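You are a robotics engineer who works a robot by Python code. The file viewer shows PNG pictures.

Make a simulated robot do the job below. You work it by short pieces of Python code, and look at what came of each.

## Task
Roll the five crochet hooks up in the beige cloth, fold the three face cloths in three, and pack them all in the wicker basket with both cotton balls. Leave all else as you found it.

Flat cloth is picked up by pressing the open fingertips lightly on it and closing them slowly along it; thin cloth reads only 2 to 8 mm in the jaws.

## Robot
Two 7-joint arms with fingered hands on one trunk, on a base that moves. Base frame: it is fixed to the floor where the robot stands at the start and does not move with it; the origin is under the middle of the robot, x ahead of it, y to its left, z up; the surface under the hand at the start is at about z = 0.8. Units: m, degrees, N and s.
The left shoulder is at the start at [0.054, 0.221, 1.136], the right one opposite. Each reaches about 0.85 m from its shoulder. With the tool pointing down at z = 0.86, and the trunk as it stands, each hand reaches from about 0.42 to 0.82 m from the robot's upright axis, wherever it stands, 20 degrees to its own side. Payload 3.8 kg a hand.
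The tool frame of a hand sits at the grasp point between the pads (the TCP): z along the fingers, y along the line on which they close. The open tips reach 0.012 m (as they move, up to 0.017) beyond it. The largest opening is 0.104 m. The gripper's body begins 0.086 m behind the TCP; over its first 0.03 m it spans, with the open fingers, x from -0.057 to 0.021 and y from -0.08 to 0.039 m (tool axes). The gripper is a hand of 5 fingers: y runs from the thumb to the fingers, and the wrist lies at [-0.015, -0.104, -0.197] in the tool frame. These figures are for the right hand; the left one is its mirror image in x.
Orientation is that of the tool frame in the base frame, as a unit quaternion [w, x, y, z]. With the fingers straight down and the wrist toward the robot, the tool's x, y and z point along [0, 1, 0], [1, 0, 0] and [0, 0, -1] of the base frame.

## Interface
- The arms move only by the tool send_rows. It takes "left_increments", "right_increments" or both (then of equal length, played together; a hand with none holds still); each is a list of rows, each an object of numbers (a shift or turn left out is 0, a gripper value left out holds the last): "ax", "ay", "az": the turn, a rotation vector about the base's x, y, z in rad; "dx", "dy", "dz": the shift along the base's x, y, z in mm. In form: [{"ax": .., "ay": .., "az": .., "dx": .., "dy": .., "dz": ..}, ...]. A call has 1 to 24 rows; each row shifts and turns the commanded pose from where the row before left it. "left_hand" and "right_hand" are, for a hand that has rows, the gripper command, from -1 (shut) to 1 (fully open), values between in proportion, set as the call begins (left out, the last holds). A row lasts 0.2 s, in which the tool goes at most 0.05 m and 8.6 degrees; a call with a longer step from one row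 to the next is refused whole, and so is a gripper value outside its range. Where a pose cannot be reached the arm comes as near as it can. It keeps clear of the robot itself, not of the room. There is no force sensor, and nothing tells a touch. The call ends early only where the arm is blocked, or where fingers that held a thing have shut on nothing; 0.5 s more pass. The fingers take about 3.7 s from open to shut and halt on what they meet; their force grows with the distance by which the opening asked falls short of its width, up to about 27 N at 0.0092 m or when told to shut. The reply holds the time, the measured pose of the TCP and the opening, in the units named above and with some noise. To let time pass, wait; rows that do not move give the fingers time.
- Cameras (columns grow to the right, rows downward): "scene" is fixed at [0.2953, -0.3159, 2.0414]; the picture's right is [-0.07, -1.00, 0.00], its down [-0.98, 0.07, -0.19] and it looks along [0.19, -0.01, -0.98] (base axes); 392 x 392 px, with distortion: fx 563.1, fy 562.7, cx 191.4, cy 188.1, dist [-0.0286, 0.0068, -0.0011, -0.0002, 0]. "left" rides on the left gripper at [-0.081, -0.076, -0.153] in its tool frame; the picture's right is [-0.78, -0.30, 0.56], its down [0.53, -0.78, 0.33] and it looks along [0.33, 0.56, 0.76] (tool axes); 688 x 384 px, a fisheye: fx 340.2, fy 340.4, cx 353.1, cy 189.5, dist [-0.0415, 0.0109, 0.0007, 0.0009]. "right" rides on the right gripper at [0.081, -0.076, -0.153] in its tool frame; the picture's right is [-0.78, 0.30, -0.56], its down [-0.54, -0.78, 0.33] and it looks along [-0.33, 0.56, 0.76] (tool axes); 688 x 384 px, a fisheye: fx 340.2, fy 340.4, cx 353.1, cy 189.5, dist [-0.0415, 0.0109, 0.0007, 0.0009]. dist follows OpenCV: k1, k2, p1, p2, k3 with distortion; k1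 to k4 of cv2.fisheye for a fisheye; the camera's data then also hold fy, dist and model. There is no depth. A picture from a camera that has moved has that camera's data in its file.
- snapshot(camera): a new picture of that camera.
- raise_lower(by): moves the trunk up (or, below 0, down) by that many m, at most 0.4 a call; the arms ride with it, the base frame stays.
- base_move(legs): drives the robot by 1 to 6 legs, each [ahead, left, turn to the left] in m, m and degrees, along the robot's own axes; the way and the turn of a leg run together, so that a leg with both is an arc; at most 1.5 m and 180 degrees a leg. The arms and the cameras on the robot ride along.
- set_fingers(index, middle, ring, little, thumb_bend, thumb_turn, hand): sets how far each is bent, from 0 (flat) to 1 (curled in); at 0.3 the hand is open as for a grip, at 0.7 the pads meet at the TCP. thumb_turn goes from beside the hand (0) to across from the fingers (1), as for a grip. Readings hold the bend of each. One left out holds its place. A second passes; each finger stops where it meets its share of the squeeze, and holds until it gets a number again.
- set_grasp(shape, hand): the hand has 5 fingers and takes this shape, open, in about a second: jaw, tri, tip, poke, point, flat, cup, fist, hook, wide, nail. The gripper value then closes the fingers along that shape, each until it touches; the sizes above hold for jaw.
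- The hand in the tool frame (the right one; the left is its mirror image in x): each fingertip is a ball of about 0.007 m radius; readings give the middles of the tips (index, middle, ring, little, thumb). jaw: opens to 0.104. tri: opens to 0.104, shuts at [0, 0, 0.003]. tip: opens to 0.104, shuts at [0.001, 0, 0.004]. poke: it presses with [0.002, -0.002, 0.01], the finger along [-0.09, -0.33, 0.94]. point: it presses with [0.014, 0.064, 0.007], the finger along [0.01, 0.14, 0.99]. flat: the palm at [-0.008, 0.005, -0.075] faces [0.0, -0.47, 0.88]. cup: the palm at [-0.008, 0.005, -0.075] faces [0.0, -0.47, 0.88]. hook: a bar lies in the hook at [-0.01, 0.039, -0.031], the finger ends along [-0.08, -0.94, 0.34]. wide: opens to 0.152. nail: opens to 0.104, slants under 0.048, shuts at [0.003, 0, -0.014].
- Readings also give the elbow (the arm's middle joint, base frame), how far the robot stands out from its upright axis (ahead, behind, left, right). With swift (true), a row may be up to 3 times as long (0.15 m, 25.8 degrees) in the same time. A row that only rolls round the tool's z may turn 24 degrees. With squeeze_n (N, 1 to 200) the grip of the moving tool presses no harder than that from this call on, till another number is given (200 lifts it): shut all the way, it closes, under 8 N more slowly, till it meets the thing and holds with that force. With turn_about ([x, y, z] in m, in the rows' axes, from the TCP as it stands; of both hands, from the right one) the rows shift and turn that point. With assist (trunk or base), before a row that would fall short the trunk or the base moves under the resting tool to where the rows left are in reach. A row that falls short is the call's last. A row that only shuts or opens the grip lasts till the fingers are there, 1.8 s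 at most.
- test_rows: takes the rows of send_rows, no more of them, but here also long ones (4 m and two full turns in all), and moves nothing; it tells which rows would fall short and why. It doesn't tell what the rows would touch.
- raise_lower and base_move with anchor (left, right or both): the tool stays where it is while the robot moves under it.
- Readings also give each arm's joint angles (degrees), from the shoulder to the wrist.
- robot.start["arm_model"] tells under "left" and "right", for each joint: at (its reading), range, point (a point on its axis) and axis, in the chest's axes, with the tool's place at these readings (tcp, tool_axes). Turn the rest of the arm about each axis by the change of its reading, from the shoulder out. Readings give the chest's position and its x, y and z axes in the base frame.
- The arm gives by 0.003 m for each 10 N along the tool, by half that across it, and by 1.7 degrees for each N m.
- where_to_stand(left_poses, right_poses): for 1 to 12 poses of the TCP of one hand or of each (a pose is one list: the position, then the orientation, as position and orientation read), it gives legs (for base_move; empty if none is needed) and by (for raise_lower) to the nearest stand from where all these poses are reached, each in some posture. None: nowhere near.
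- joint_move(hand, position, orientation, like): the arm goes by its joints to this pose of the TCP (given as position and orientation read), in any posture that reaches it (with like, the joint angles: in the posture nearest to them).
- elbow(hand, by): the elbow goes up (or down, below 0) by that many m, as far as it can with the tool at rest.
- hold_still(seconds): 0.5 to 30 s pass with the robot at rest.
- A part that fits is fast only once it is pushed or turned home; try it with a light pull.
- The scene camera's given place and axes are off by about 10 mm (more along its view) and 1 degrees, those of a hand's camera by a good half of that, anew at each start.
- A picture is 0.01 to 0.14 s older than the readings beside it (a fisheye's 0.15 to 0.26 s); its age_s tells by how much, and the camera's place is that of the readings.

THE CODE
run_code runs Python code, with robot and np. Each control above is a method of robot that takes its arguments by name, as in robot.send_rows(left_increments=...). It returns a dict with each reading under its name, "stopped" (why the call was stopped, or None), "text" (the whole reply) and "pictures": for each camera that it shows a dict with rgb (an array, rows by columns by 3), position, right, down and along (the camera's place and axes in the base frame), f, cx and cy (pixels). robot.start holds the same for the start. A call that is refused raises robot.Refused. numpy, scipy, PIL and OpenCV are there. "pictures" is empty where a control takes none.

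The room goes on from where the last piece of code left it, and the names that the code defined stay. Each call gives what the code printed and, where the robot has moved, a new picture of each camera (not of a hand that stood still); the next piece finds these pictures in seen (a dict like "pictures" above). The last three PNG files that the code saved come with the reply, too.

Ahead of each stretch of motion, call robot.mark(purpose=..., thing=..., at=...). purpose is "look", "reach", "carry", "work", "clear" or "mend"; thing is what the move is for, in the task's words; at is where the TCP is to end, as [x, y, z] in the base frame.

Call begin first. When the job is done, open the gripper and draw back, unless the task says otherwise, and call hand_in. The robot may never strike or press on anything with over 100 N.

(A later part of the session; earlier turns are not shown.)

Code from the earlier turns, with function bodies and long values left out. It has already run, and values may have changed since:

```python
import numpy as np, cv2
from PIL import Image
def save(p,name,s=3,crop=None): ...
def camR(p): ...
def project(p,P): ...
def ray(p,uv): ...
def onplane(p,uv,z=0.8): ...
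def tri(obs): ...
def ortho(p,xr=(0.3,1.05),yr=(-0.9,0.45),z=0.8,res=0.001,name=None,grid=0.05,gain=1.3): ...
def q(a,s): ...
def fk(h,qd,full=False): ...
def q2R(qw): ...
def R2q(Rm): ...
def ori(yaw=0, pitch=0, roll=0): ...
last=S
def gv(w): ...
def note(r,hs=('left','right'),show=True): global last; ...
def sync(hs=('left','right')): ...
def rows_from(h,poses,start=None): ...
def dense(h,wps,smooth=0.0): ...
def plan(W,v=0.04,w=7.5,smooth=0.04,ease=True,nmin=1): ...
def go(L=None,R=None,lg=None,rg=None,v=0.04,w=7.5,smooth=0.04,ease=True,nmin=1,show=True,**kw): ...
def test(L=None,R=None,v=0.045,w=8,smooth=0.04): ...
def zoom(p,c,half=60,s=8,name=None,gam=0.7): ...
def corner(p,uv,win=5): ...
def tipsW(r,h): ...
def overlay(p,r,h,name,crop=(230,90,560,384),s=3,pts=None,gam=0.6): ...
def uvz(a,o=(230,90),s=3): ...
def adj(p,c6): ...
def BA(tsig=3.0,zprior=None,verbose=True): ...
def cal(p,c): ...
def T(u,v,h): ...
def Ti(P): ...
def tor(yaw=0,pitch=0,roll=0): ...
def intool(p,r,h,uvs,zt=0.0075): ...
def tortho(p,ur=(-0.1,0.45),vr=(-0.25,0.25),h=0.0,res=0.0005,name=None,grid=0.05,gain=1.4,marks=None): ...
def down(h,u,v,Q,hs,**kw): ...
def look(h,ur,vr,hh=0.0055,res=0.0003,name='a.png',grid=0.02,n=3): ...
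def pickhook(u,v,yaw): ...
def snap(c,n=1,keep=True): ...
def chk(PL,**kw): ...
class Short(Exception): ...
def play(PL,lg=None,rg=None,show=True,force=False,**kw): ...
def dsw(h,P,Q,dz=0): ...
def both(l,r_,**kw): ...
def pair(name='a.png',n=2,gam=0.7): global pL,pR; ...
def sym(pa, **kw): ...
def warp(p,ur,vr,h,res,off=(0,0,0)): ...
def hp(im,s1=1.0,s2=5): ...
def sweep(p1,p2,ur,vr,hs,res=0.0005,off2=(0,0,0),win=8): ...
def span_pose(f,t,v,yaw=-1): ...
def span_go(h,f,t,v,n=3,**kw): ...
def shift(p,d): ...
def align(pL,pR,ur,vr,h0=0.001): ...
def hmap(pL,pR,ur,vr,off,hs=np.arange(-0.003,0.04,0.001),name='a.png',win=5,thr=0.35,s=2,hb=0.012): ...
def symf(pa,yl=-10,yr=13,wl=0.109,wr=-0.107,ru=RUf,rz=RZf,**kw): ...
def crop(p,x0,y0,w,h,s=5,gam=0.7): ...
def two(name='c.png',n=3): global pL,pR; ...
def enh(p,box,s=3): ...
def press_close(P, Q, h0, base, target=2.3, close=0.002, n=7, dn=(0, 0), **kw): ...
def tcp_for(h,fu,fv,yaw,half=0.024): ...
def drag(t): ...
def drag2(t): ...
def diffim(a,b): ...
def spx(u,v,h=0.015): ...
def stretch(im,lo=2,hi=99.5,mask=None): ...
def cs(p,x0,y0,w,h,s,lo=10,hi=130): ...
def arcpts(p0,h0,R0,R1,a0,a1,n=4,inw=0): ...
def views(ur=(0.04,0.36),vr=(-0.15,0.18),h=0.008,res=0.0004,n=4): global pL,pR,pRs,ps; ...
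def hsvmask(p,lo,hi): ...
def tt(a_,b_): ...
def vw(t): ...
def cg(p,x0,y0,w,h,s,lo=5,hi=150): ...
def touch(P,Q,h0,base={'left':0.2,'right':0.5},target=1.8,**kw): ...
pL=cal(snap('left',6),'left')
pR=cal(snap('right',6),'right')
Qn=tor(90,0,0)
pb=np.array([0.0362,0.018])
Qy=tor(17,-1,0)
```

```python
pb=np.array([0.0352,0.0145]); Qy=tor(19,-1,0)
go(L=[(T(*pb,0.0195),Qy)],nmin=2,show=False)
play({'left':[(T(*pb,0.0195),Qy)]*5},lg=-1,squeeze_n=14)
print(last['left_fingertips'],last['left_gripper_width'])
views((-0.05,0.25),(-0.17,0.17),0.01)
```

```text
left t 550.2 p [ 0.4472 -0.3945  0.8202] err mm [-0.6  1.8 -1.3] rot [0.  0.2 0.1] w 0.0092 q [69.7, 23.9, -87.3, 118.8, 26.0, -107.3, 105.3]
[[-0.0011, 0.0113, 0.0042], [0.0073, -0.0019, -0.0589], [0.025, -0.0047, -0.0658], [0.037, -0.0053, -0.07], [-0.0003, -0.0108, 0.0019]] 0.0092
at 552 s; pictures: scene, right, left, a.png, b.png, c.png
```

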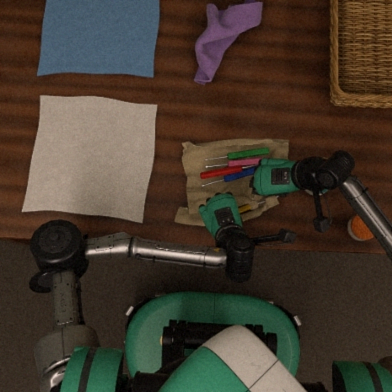

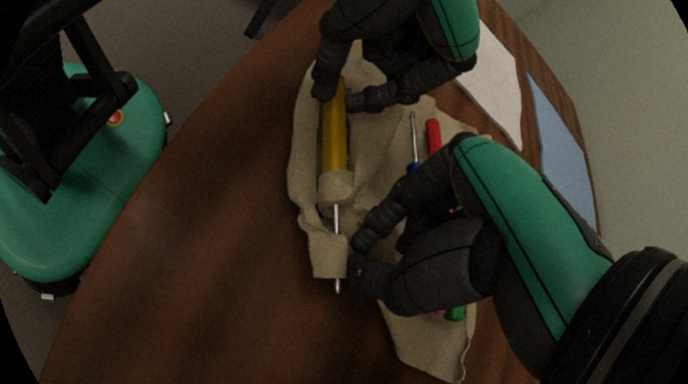

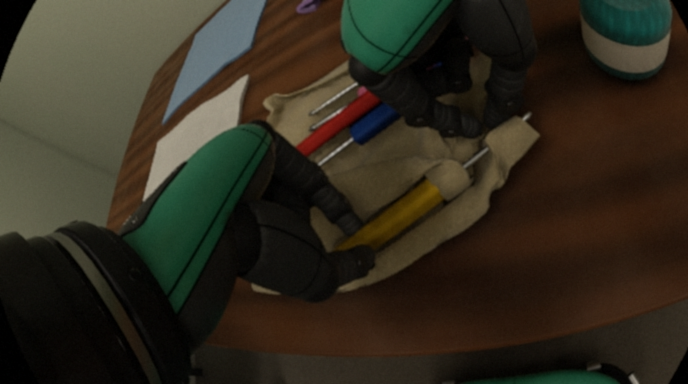

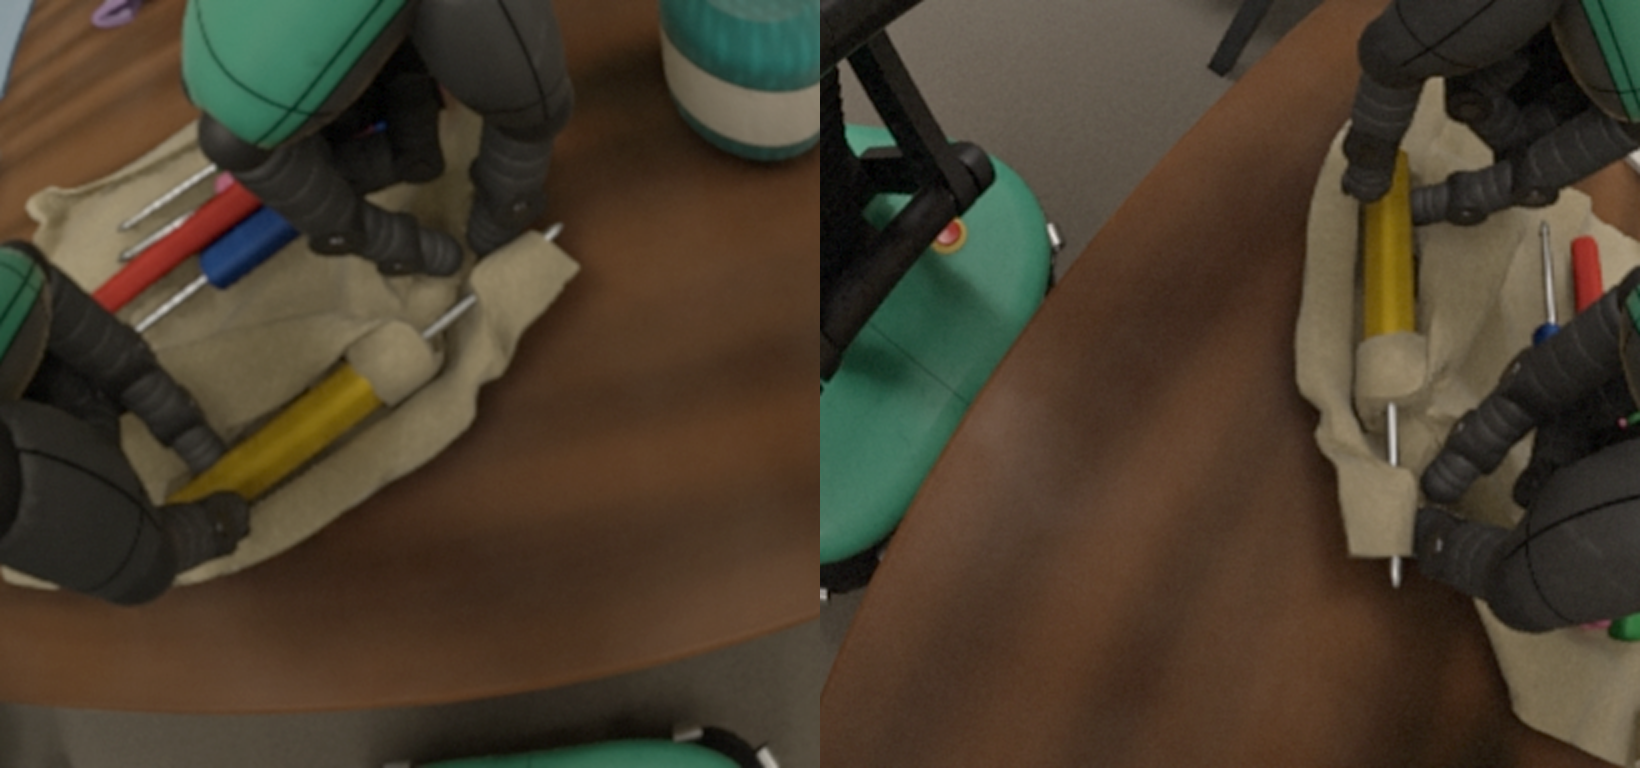

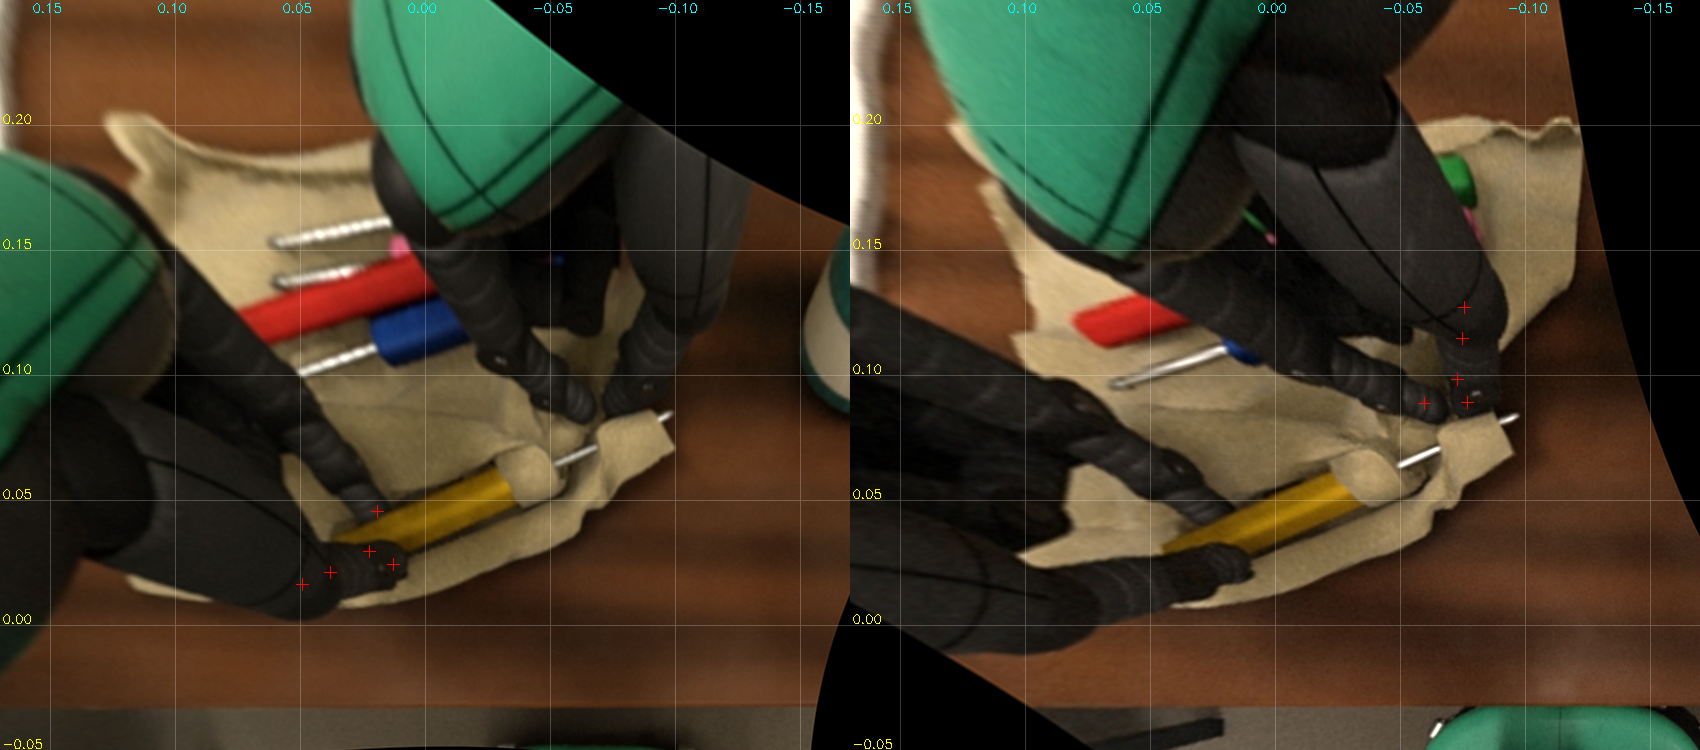

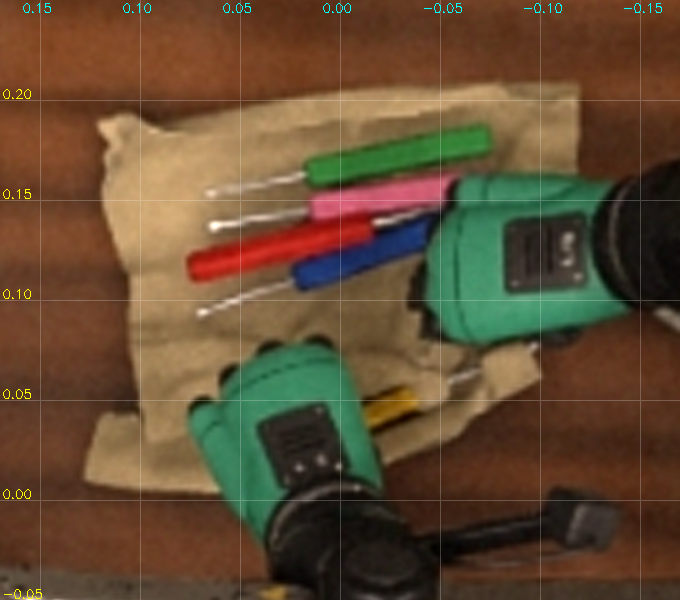

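```python
robot.mark(purpose='mend',thing='yellow crochet hook, drawn out of the beige cloth',at=list(T(0.021,0.062,0.026)))
go(L=[(T(0.021,0.062,0.026),tor(14,-1,0))],v=0.009)
print(last['left_fingertips'],last['left_gripper_width'])
views((-0.05,0.25),(-0.17,0.17),0.01)
```

```text
left t 553.8 p [ 0.4395 -0.3449  0.8268] err mm [-0.6  2.5 -1.2] rot [-0.1  0.2  0.2] w 0.0089 q [70.7, 36.2, -88.1, 129.7, 26.2, -102.5, 101.6]
[[-0.0011, 0.0113, 0.0042], [0.0073, -0.0019, -0.0589], [0.025, -0.0036, -0.066], [0.0371, -0.0045, -0.071], [-0.0003, -0.0097, 0.0023]] 0.0089
at 554 s; pictures: scene, left, a.png, b.png, c.png
```

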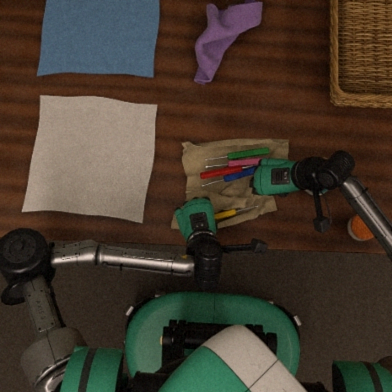

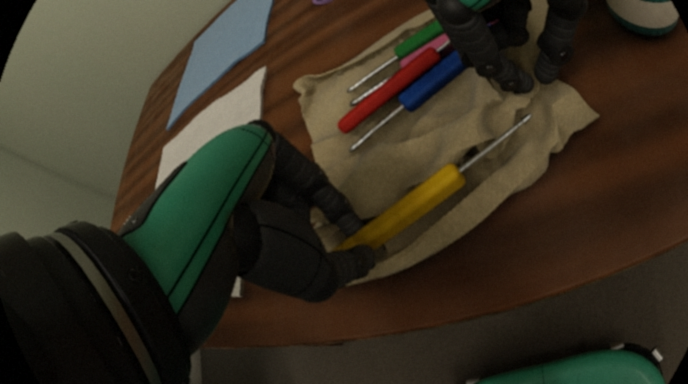

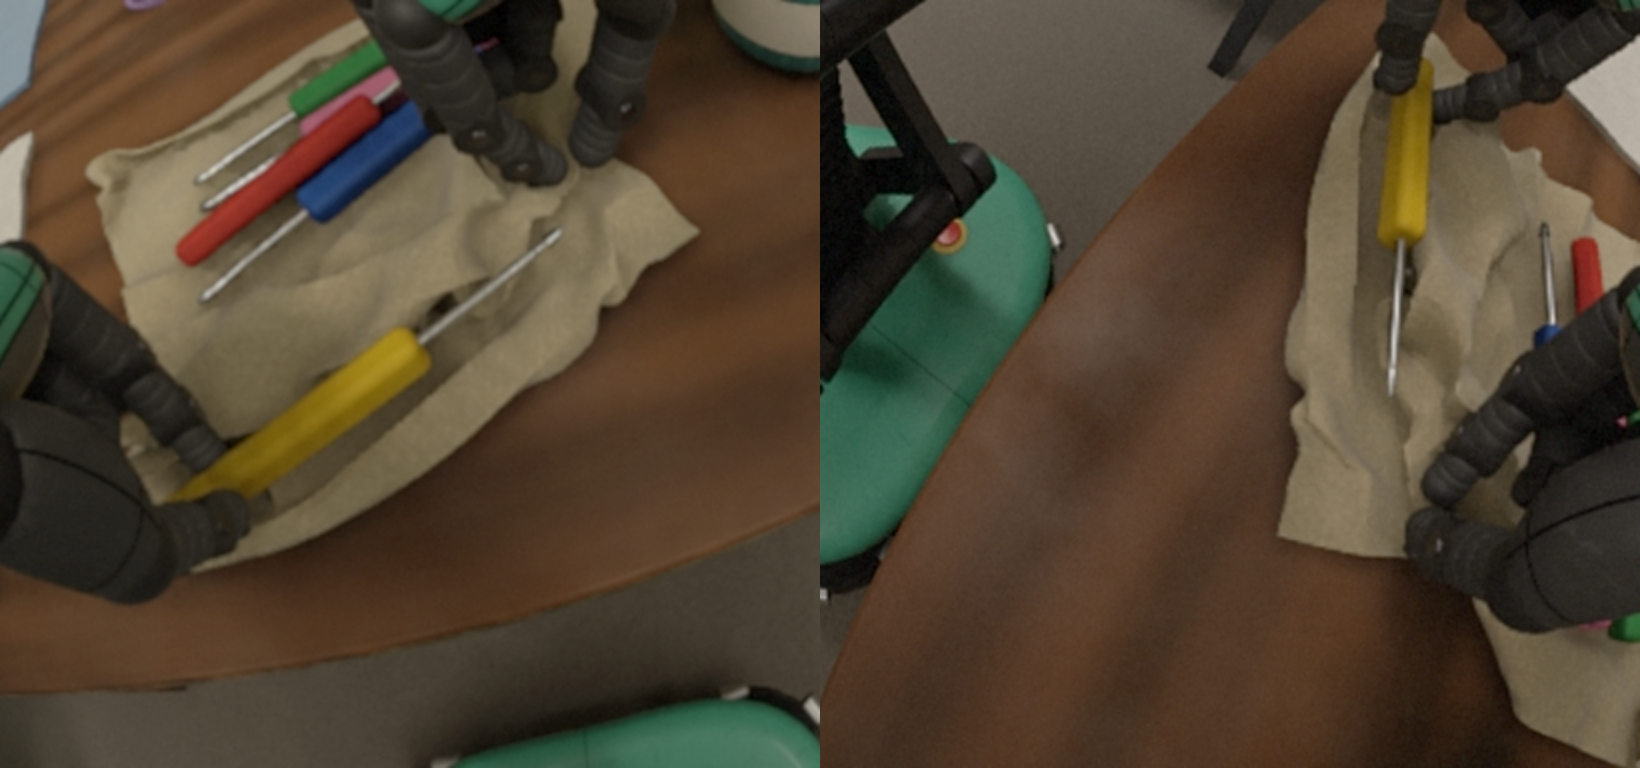

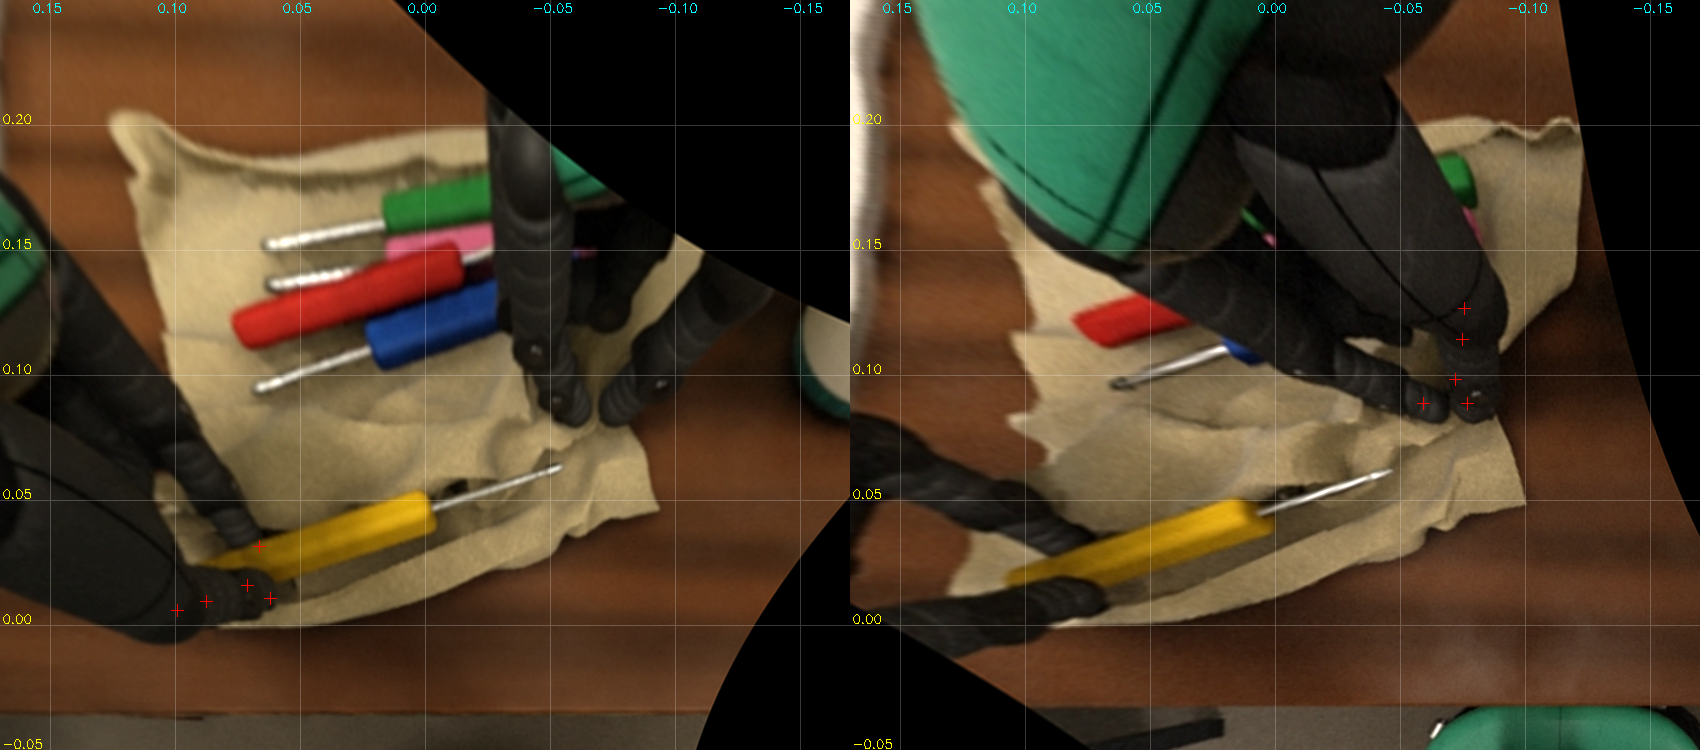

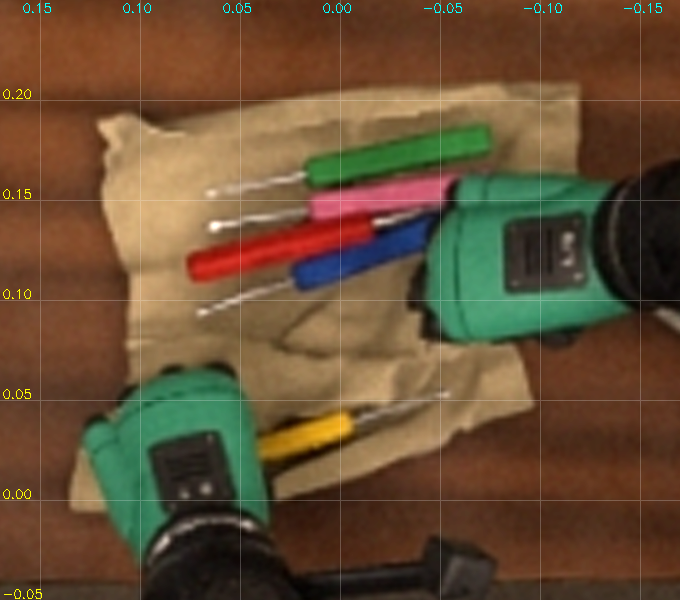

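```python
print('yellow shoulder',tt((460,171.5),(341,120)),'tip',tt((530,115.5),(336,197.5)))
print('blue tip',tt((352,150),(412,112.5)),'red butt',tt((343,127),(432,121)))
print(Ti(np.array(last['left_position'])))
ps=cal(snap('scene',6),'scene'); tortho(ps,(-0.05,0.36),(-0.25,0.2),0.008,0.0004,'c.png',0.05,gain=1.6)
for nm,W in {'R near':{'right':[(T(0.06,-0.08,0.06),tor(95,0,0)),(T(0.03,-0.02,0.03),tor(106,0,0)),(T(0.03,-0.02,0.005),tor(106,0,0)),(T(0.01,-0.02,0.005),tor(90,0,0))]},
             'L far':{'left':[(T(0.15,0.06,0.06),tor(5,0,0)),(T(0.19,-0.028,0.06),tor(-85,0,0)),(T(0.19,-0.028,0.012),tor(-85,0,0)),(T(0.29,-0.028,0.012),tor(-90,0,0))]}}.items():
    print(nm,chk(plan(W,0.045,8,0.0,False,1)))
```

```text
yellow shoulder (array([ 0.0414, -0.0048,  0.0208]), np.float64(1.0)) tip (array([ 0.0585, -0.0531,  0.0191]), np.float64(1.0))
blue tip (array([0.0981, 0.0704, 0.0049]), np.float64(0.8)) red butt (array([0.1163, 0.0719, 0.0114]), np.float64(0.3))
[0.02005647 0.06436768 0.0248    ]
R near True
TEST: left hand would fall short: row 18 (row 18: the arm is stretched; short by 0.035 m and 2.0 degrees; the last pose is in reach with the trunk moved by -0.2 m; with assist the robot looks for a place from which the rows are in reach)
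left fingertips at the last pose, as now bent (base frame): [[0.691, -0.482, 0.809], [0.702, -0.47, 0.871], [0.719, -0.47, 0.879], [0.731, -0.471, 0.884], [0.695, -0.461, 0.811]]
L far False
at 554 s; pictures: scene, c.png
```

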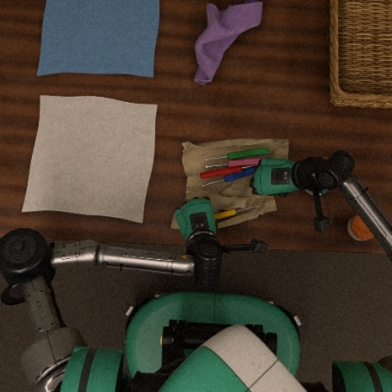

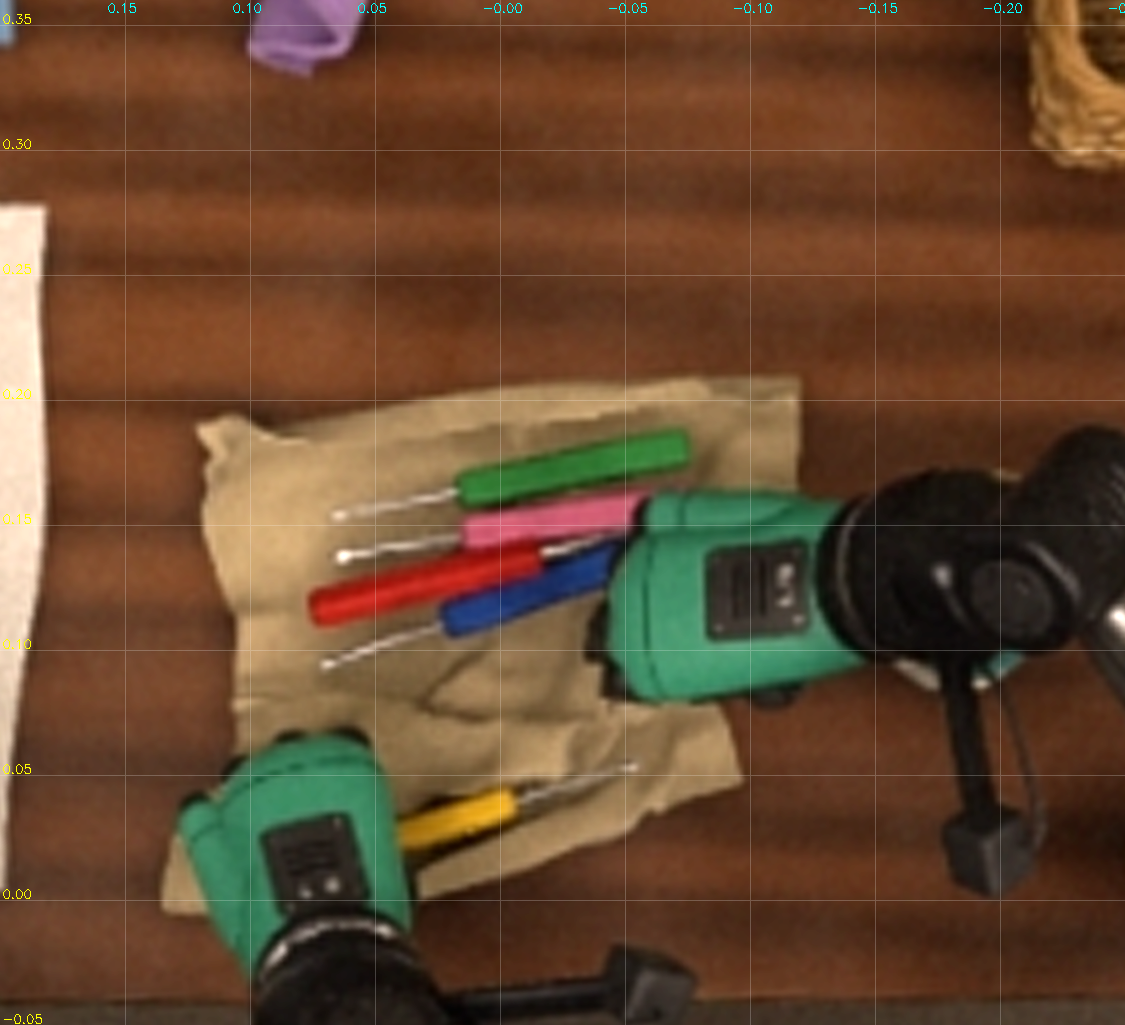

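```python
robot.mark(purpose='clear',thing='beige cloth (right pin)',at=list(T(0.068,-0.135,0.05)))
play({'right':[(T(0.084,-0.072,0.005),Qn),(T(0.084,-0.073,0.016),Qn)]},rg=gv(0.03),show=False,squeeze_n=14)
robot.mark(purpose='carry',thing='yellow crochet hook',at=list(T(0.087,0.048,0.021)))
go(L=[(T(0.025,0.064,0.036),tor(14,-1,0)),(T(0.06,0.058,0.038),tor(13,-1,0)),(T(0.086,0.049,0.032),tor(12,-1,0)),(T(0.087,0.048,0.021),tor(12,-1,0))],
   R=[(T(0.08,-0.095,0.045),tor(92,0,0)),(T(0.07,-0.13,0.05),tor(95,0,0)),(T(0.068,-0.135,0.05),tor(95,0,0)),(T(0.068,-0.135,0.05),tor(95,0,0))],v=0.022)
views((-0.05,0.25),(-0.17,0.17),0.01)
```

```text
left t 556.4 p [ 0.5031 -0.3683  0.8215] err mm [-0.5  1.8 -1.5] rot [ 0.1  0.  -0. ] w 0.0089 q [73.2, 32.5, -86.4, 116.8, 28.3, -94.0, 94.2]
right t 556.4 p [ 0.4602 -0.5487  0.8523] err mm [-0.1  0.2  0.3] rot [ 0.2 -0.  -0. ] w 0.0278 q [47.1, 48.8, -39.9, 104.7, 91.6, -81.8, -55.7]
at 556 s; pictures: scene, right, left, a.png, b.png, c.png
```

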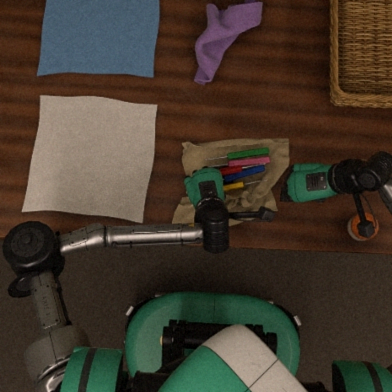

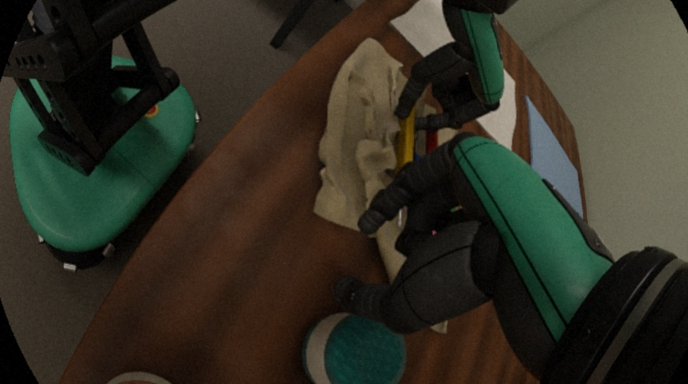

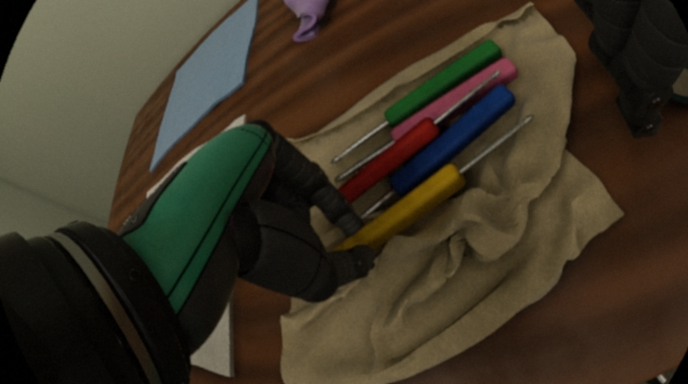

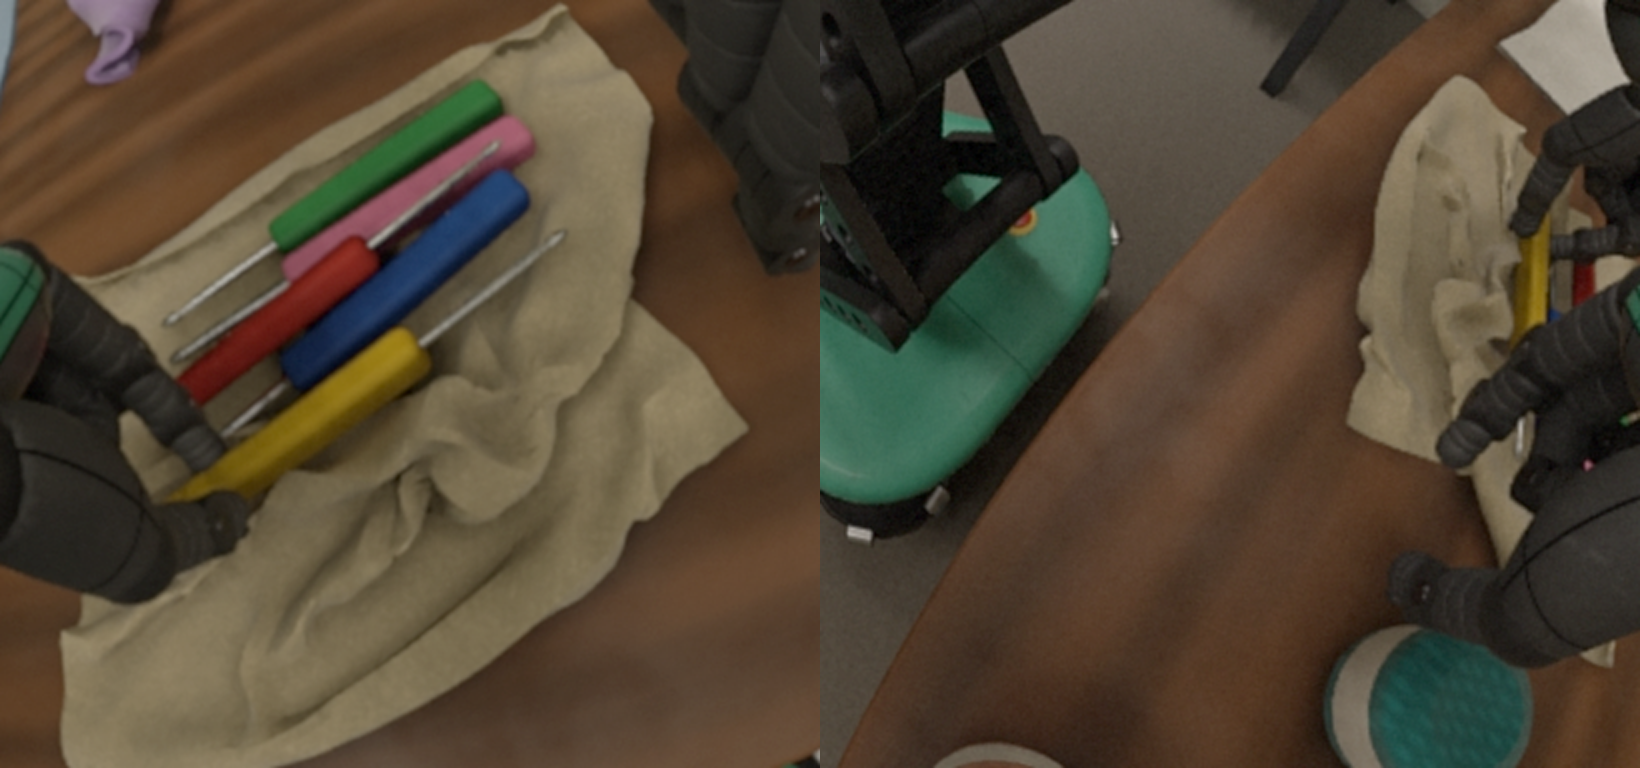

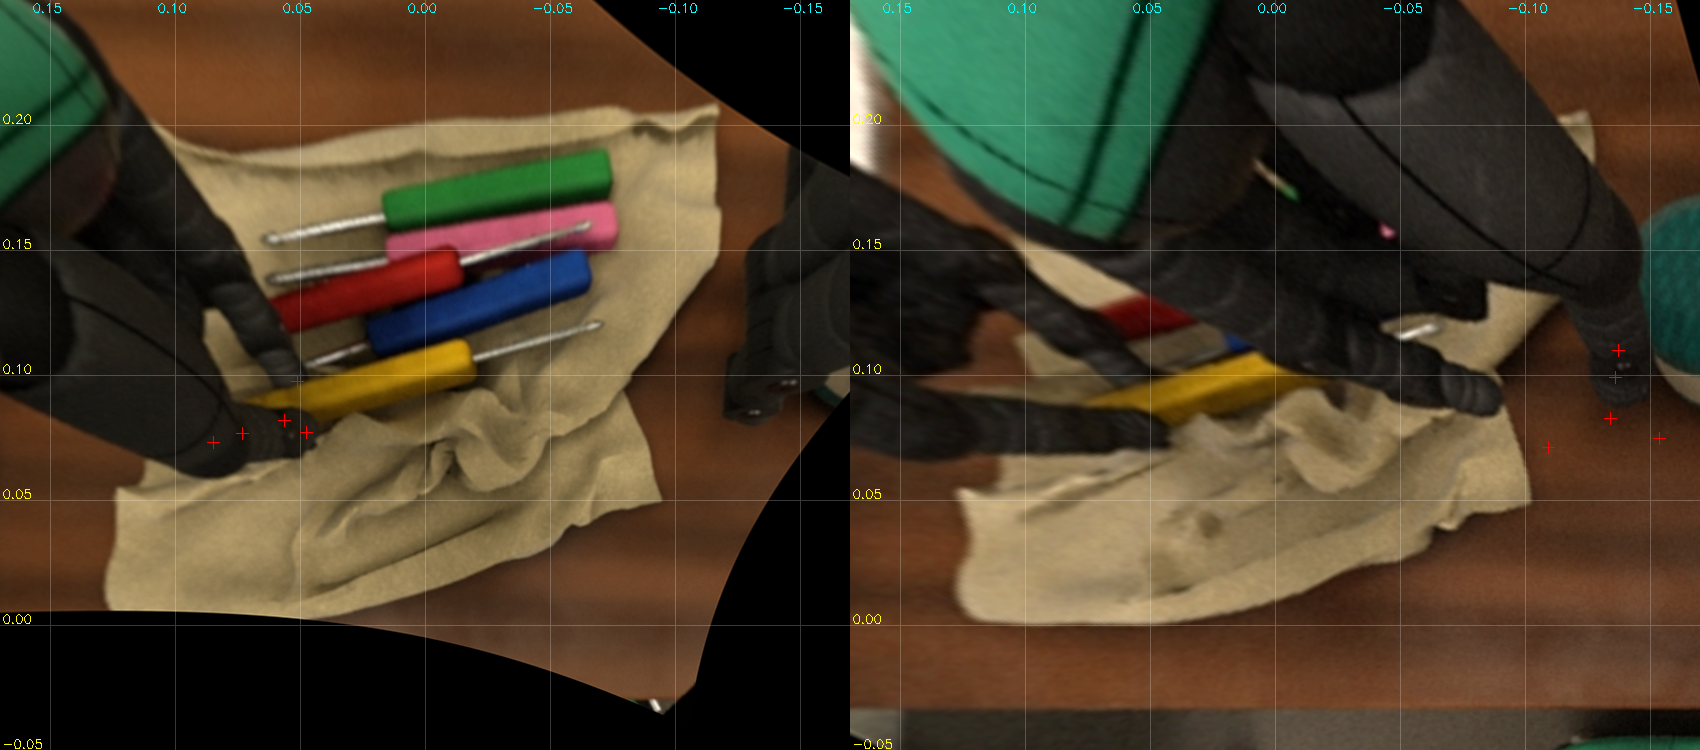

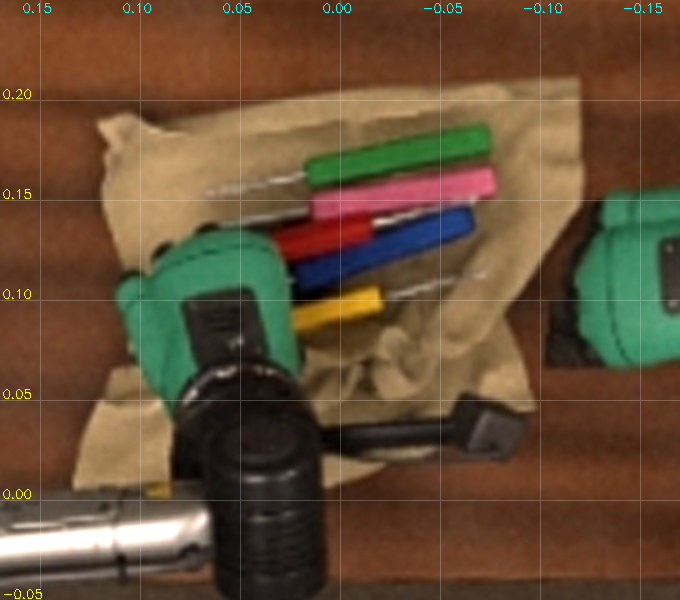

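```python
robot.mark(purpose='clear',thing='yellow crochet hook',at=list(T(0.09,0.048,0.05)))
Qy=tor(12,-1,0)
play({'left':[(T(0.087,0.048,0.019),Qy),(T(0.087,0.048,0.019),Qy),(T(0.087,0.048,0.019),Qy),(T(0.087,0.048,0.028),Qy)]},lg=gv(0.021),show=False,squeeze_n=200)
robot.mark(purpose='reach',thing='beige cloth, far hem and near edge',at=list(T(0.19,-0.032,0.03)))
QLf=tor(-87,0,0); QRn=tor(109,0,0)
go(L=[(T(0.095,0.048,0.06),tor(5,0,0)),(T(0.15,0.025,0.07),tor(-30,0,0)),(T(0.19,-0.02,0.06),tor(-75,0,0)),(T(0.191,-0.032,0.032),QLf)],
   R=[(T(0.05,-0.128,0.052),tor(97,0,0)),(T(0.03,-0.105,0.052),tor(101,0,0)),(T(0.027,-0.05,0.045),tor(107,0,0)),(T(0.0285,-0.0255,0.026),QRn)],lg=1,rg=1,v=0.03,w=8)
print(last['left_fingertips'],last['right_fingertips'])
print([np.round(Ti(x),4) for x in tipsW(last,'left')]);print([np.round(Ti(x),4) for x in tipsW(last,'right')])
views((-0.05,0.30),(-0.17,0.17),0.005)
```

```text
left t 561.8 p [ 0.5947 -0.4616  0.8331] err mm [-1.3  1.7 -0.9] rot [-0.1  0.1 -0.1] w 0.0907 q [79.5, 16.9, -77.0, 64.2, 97.5, -61.7, -48.7]
right t 561.8 p [ 0.4357 -0.4358  0.8287] err mm [-0.1 -0.7  0.7] rot [-0.1  0.2 -0. ] w 0.098 q [50.2, 34.5, -50.3, 104.7, 84.5, -83.8, -55.2]
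[[-0.0008, 0.0595, 0.0018], [0.0091, -0.0037, -0.0467], [0.0244, -0.0078, -0.0555], [0.0362, -0.0079, -0.0621], [0.0003, -0.0594, 0.0009]] [[0.0004, 0.0575, 0.0024], [-0.0093, -0.0037, -0.0473], [-0.0255, -0.007, -0.0553], [-0.0361, -0.0091, -0.0618], [0.0011, -0.0598, 0.0013]]
[array([ 0.1917, -0.09  ,  0.0294]), array([ 0.1985, -0.0262,  0.0778]), array([ 0.2136, -0.0213,  0.0865]), array([ 0.2254, -0.0206,  0.0931]), array([0.1868, 0.0289, 0.0301])]
[array([0.0094, 0.028 , 0.0242]), array([ 0.0386, -0.0266,  0.074 ]), array([ 0.0551, -0.0244,  0.0819]), array([ 0.0658, -0.0229,  0.0884]), array([ 0.0468, -0.0831,  0.0255])]
at 563 s; pictures: scene, right, left, a.png, b.png, c.png
```

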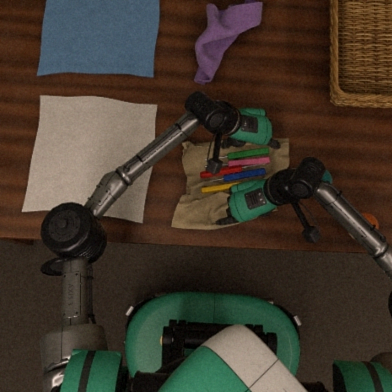

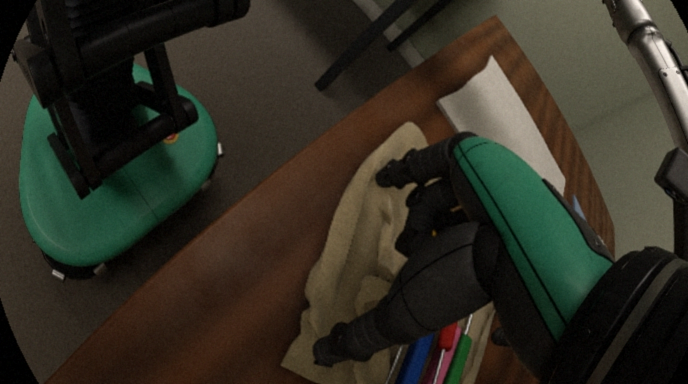

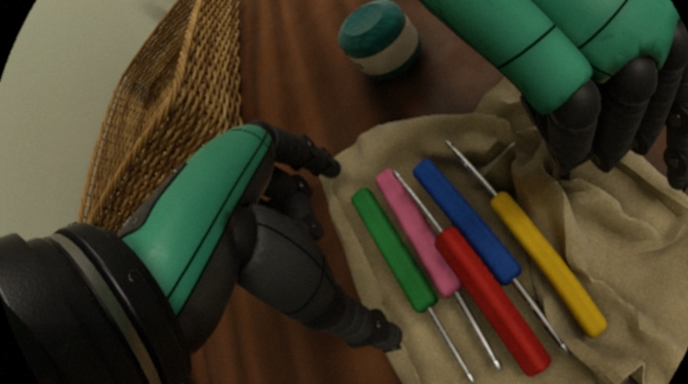

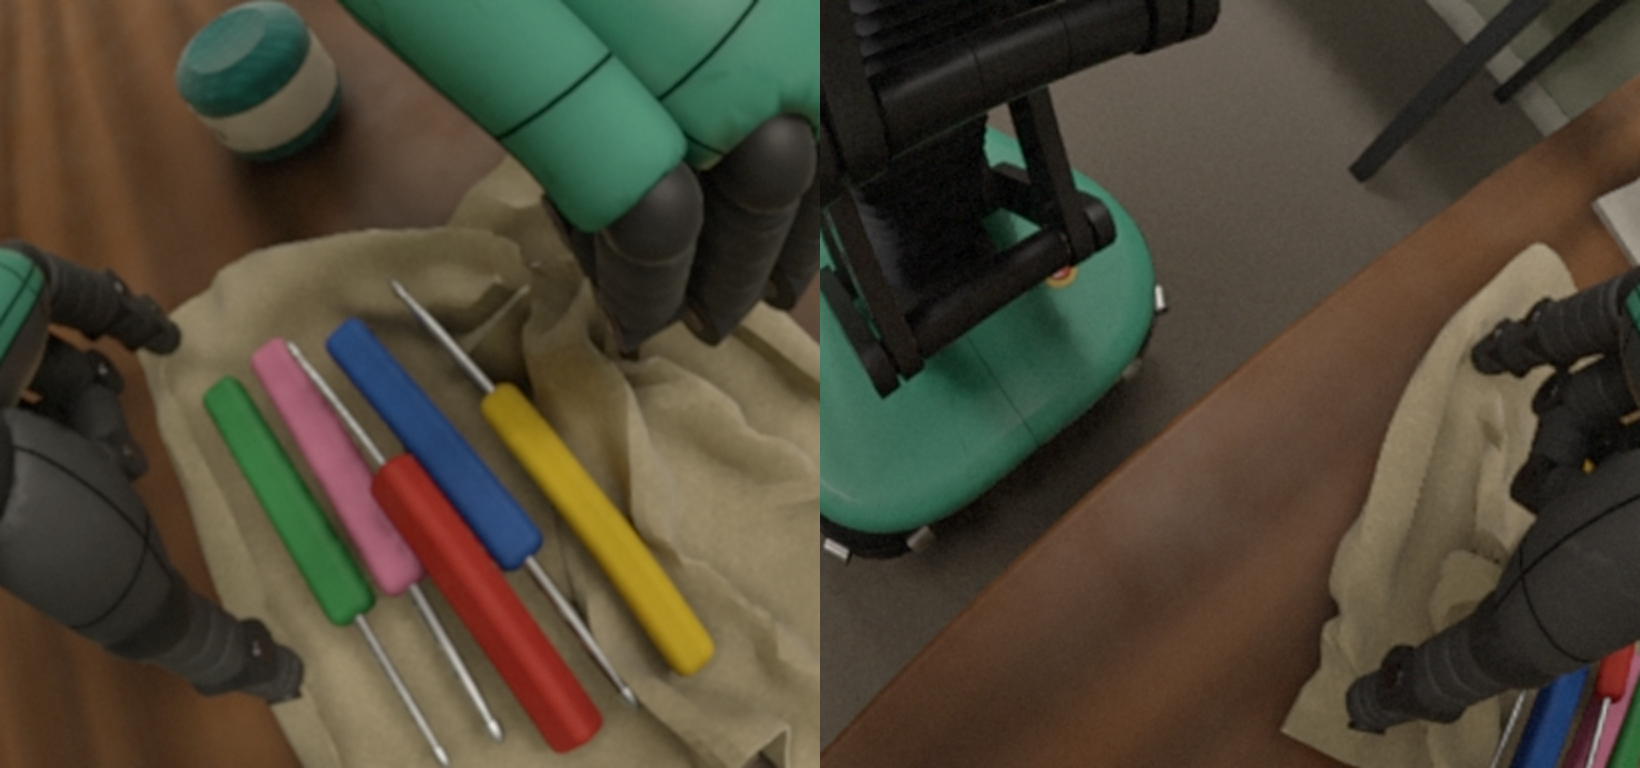

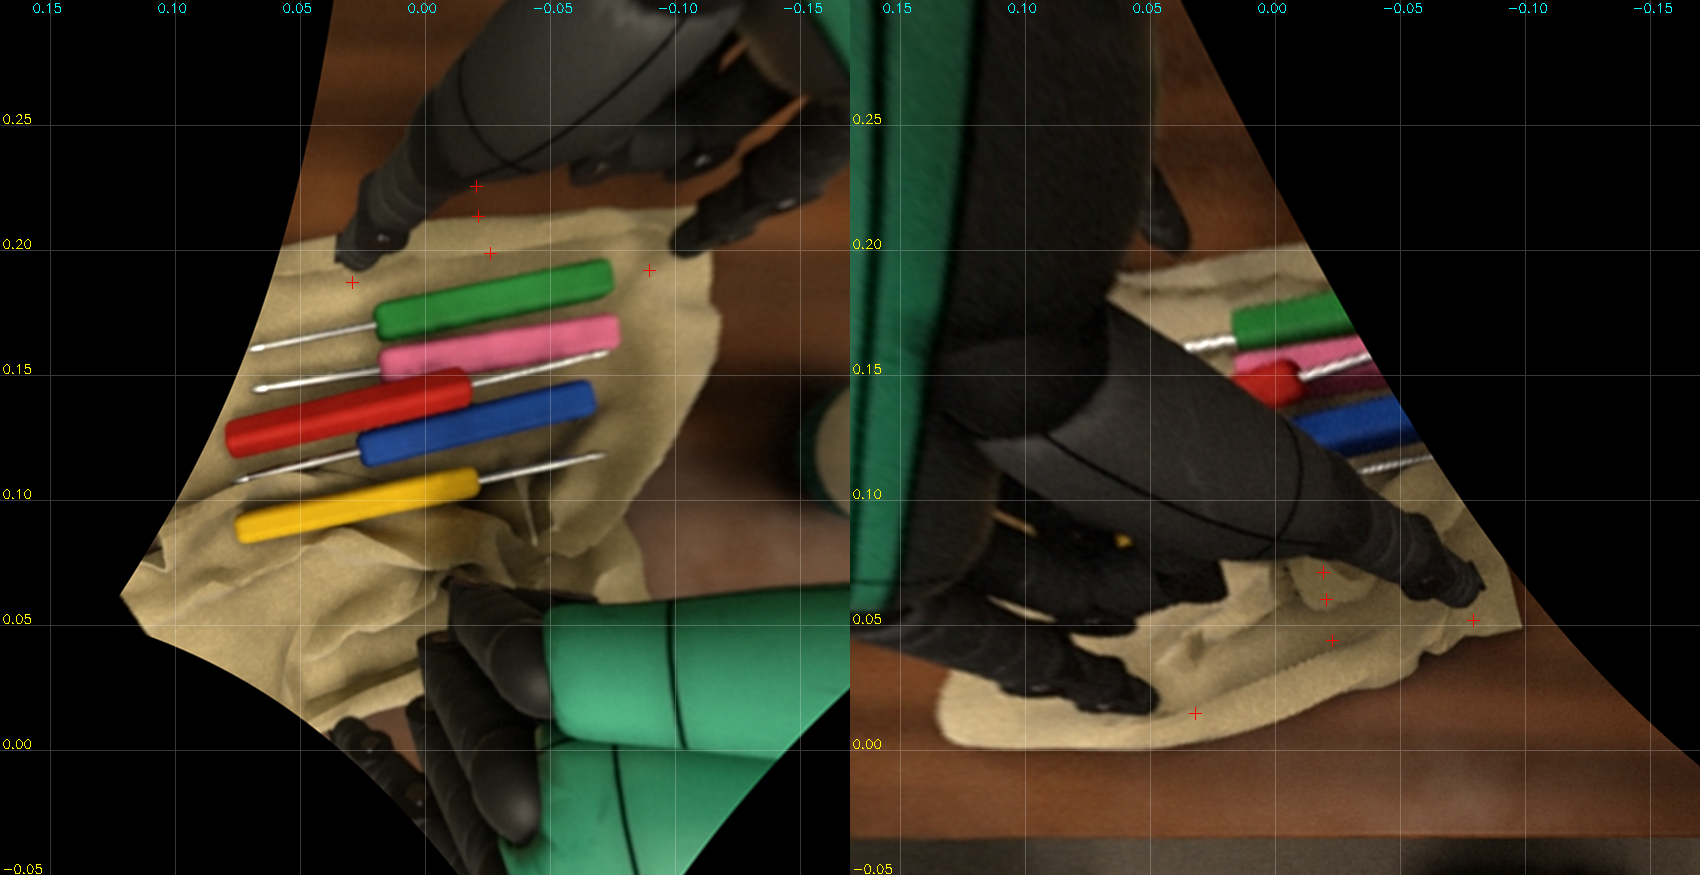

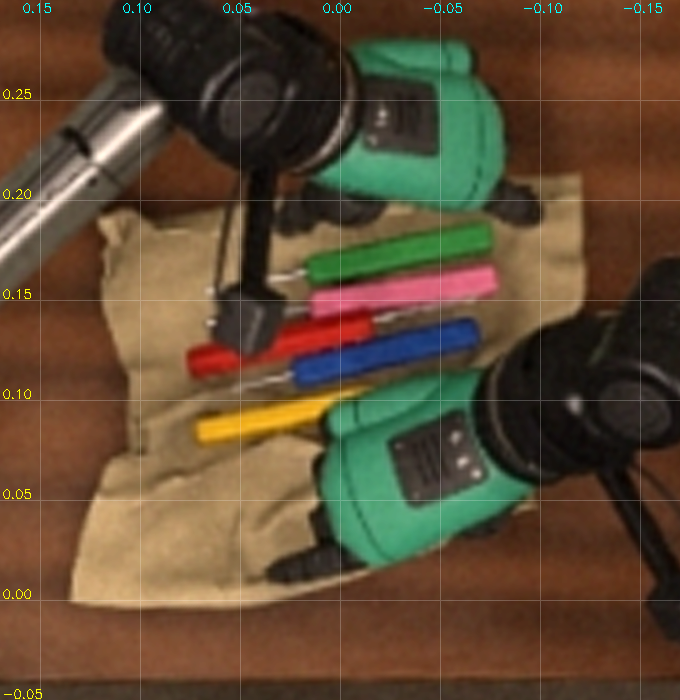

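```python
P={'left':(0.199,-0.033),'right':(0.0285,-0.0255)}; Q={'left':QLf,'right':QRn}
robot.mark(purpose='work',thing='beige cloth: smooth out the pleats',at=list(T(0.245,-0.033,0.008)))
go(L=[(T(*P['left'],0.016),QLf)],R=[(T(*P['right'],0.009),QRn)],nmin=2,show=False)
H=touch(P,Q,{'left':0.011,'right':0.004},base={'left':-0.9,'right':0.7},target=2.6)
print(H); print(last['left_fingertips'],last['right_fingertips'])
views((-0.05,0.30),(-0.17,0.17),0.005)
```

```text
press {'left': 0.7, 'right': -0.4} {'left': 0.011, 'right': 0.004}
press {'left': 1.1, 'right': 0.1} {'left': 0.0091, 'right': 0.0015}
press {'left': 2.3, 'right': 1.7} {'left': 0.0076, 'right': -0.001}
{'left': np.float64(0.007299999999999956), 'right': np.float64(-0.0019000000000000423)}
[[0.0, 0.0577, 0.002], [0.0091, -0.0037, -0.0467], [0.0244, -0.0078, -0.0555], [0.0362, -0.0079, -0.0621], [-0.0004, -0.0607, 0.0011]] [[-0.0003, 0.0576, 0.0016], [-0.0093, -0.0037, -0.0473], [-0.0255, -0.007, -0.0553], [-0.0361, -0.0091, -0.0618], [0.0011, -0.0598, 0.0013]]
at 568 s; pictures: scene, right, left, a.png, b.png, c.png
```

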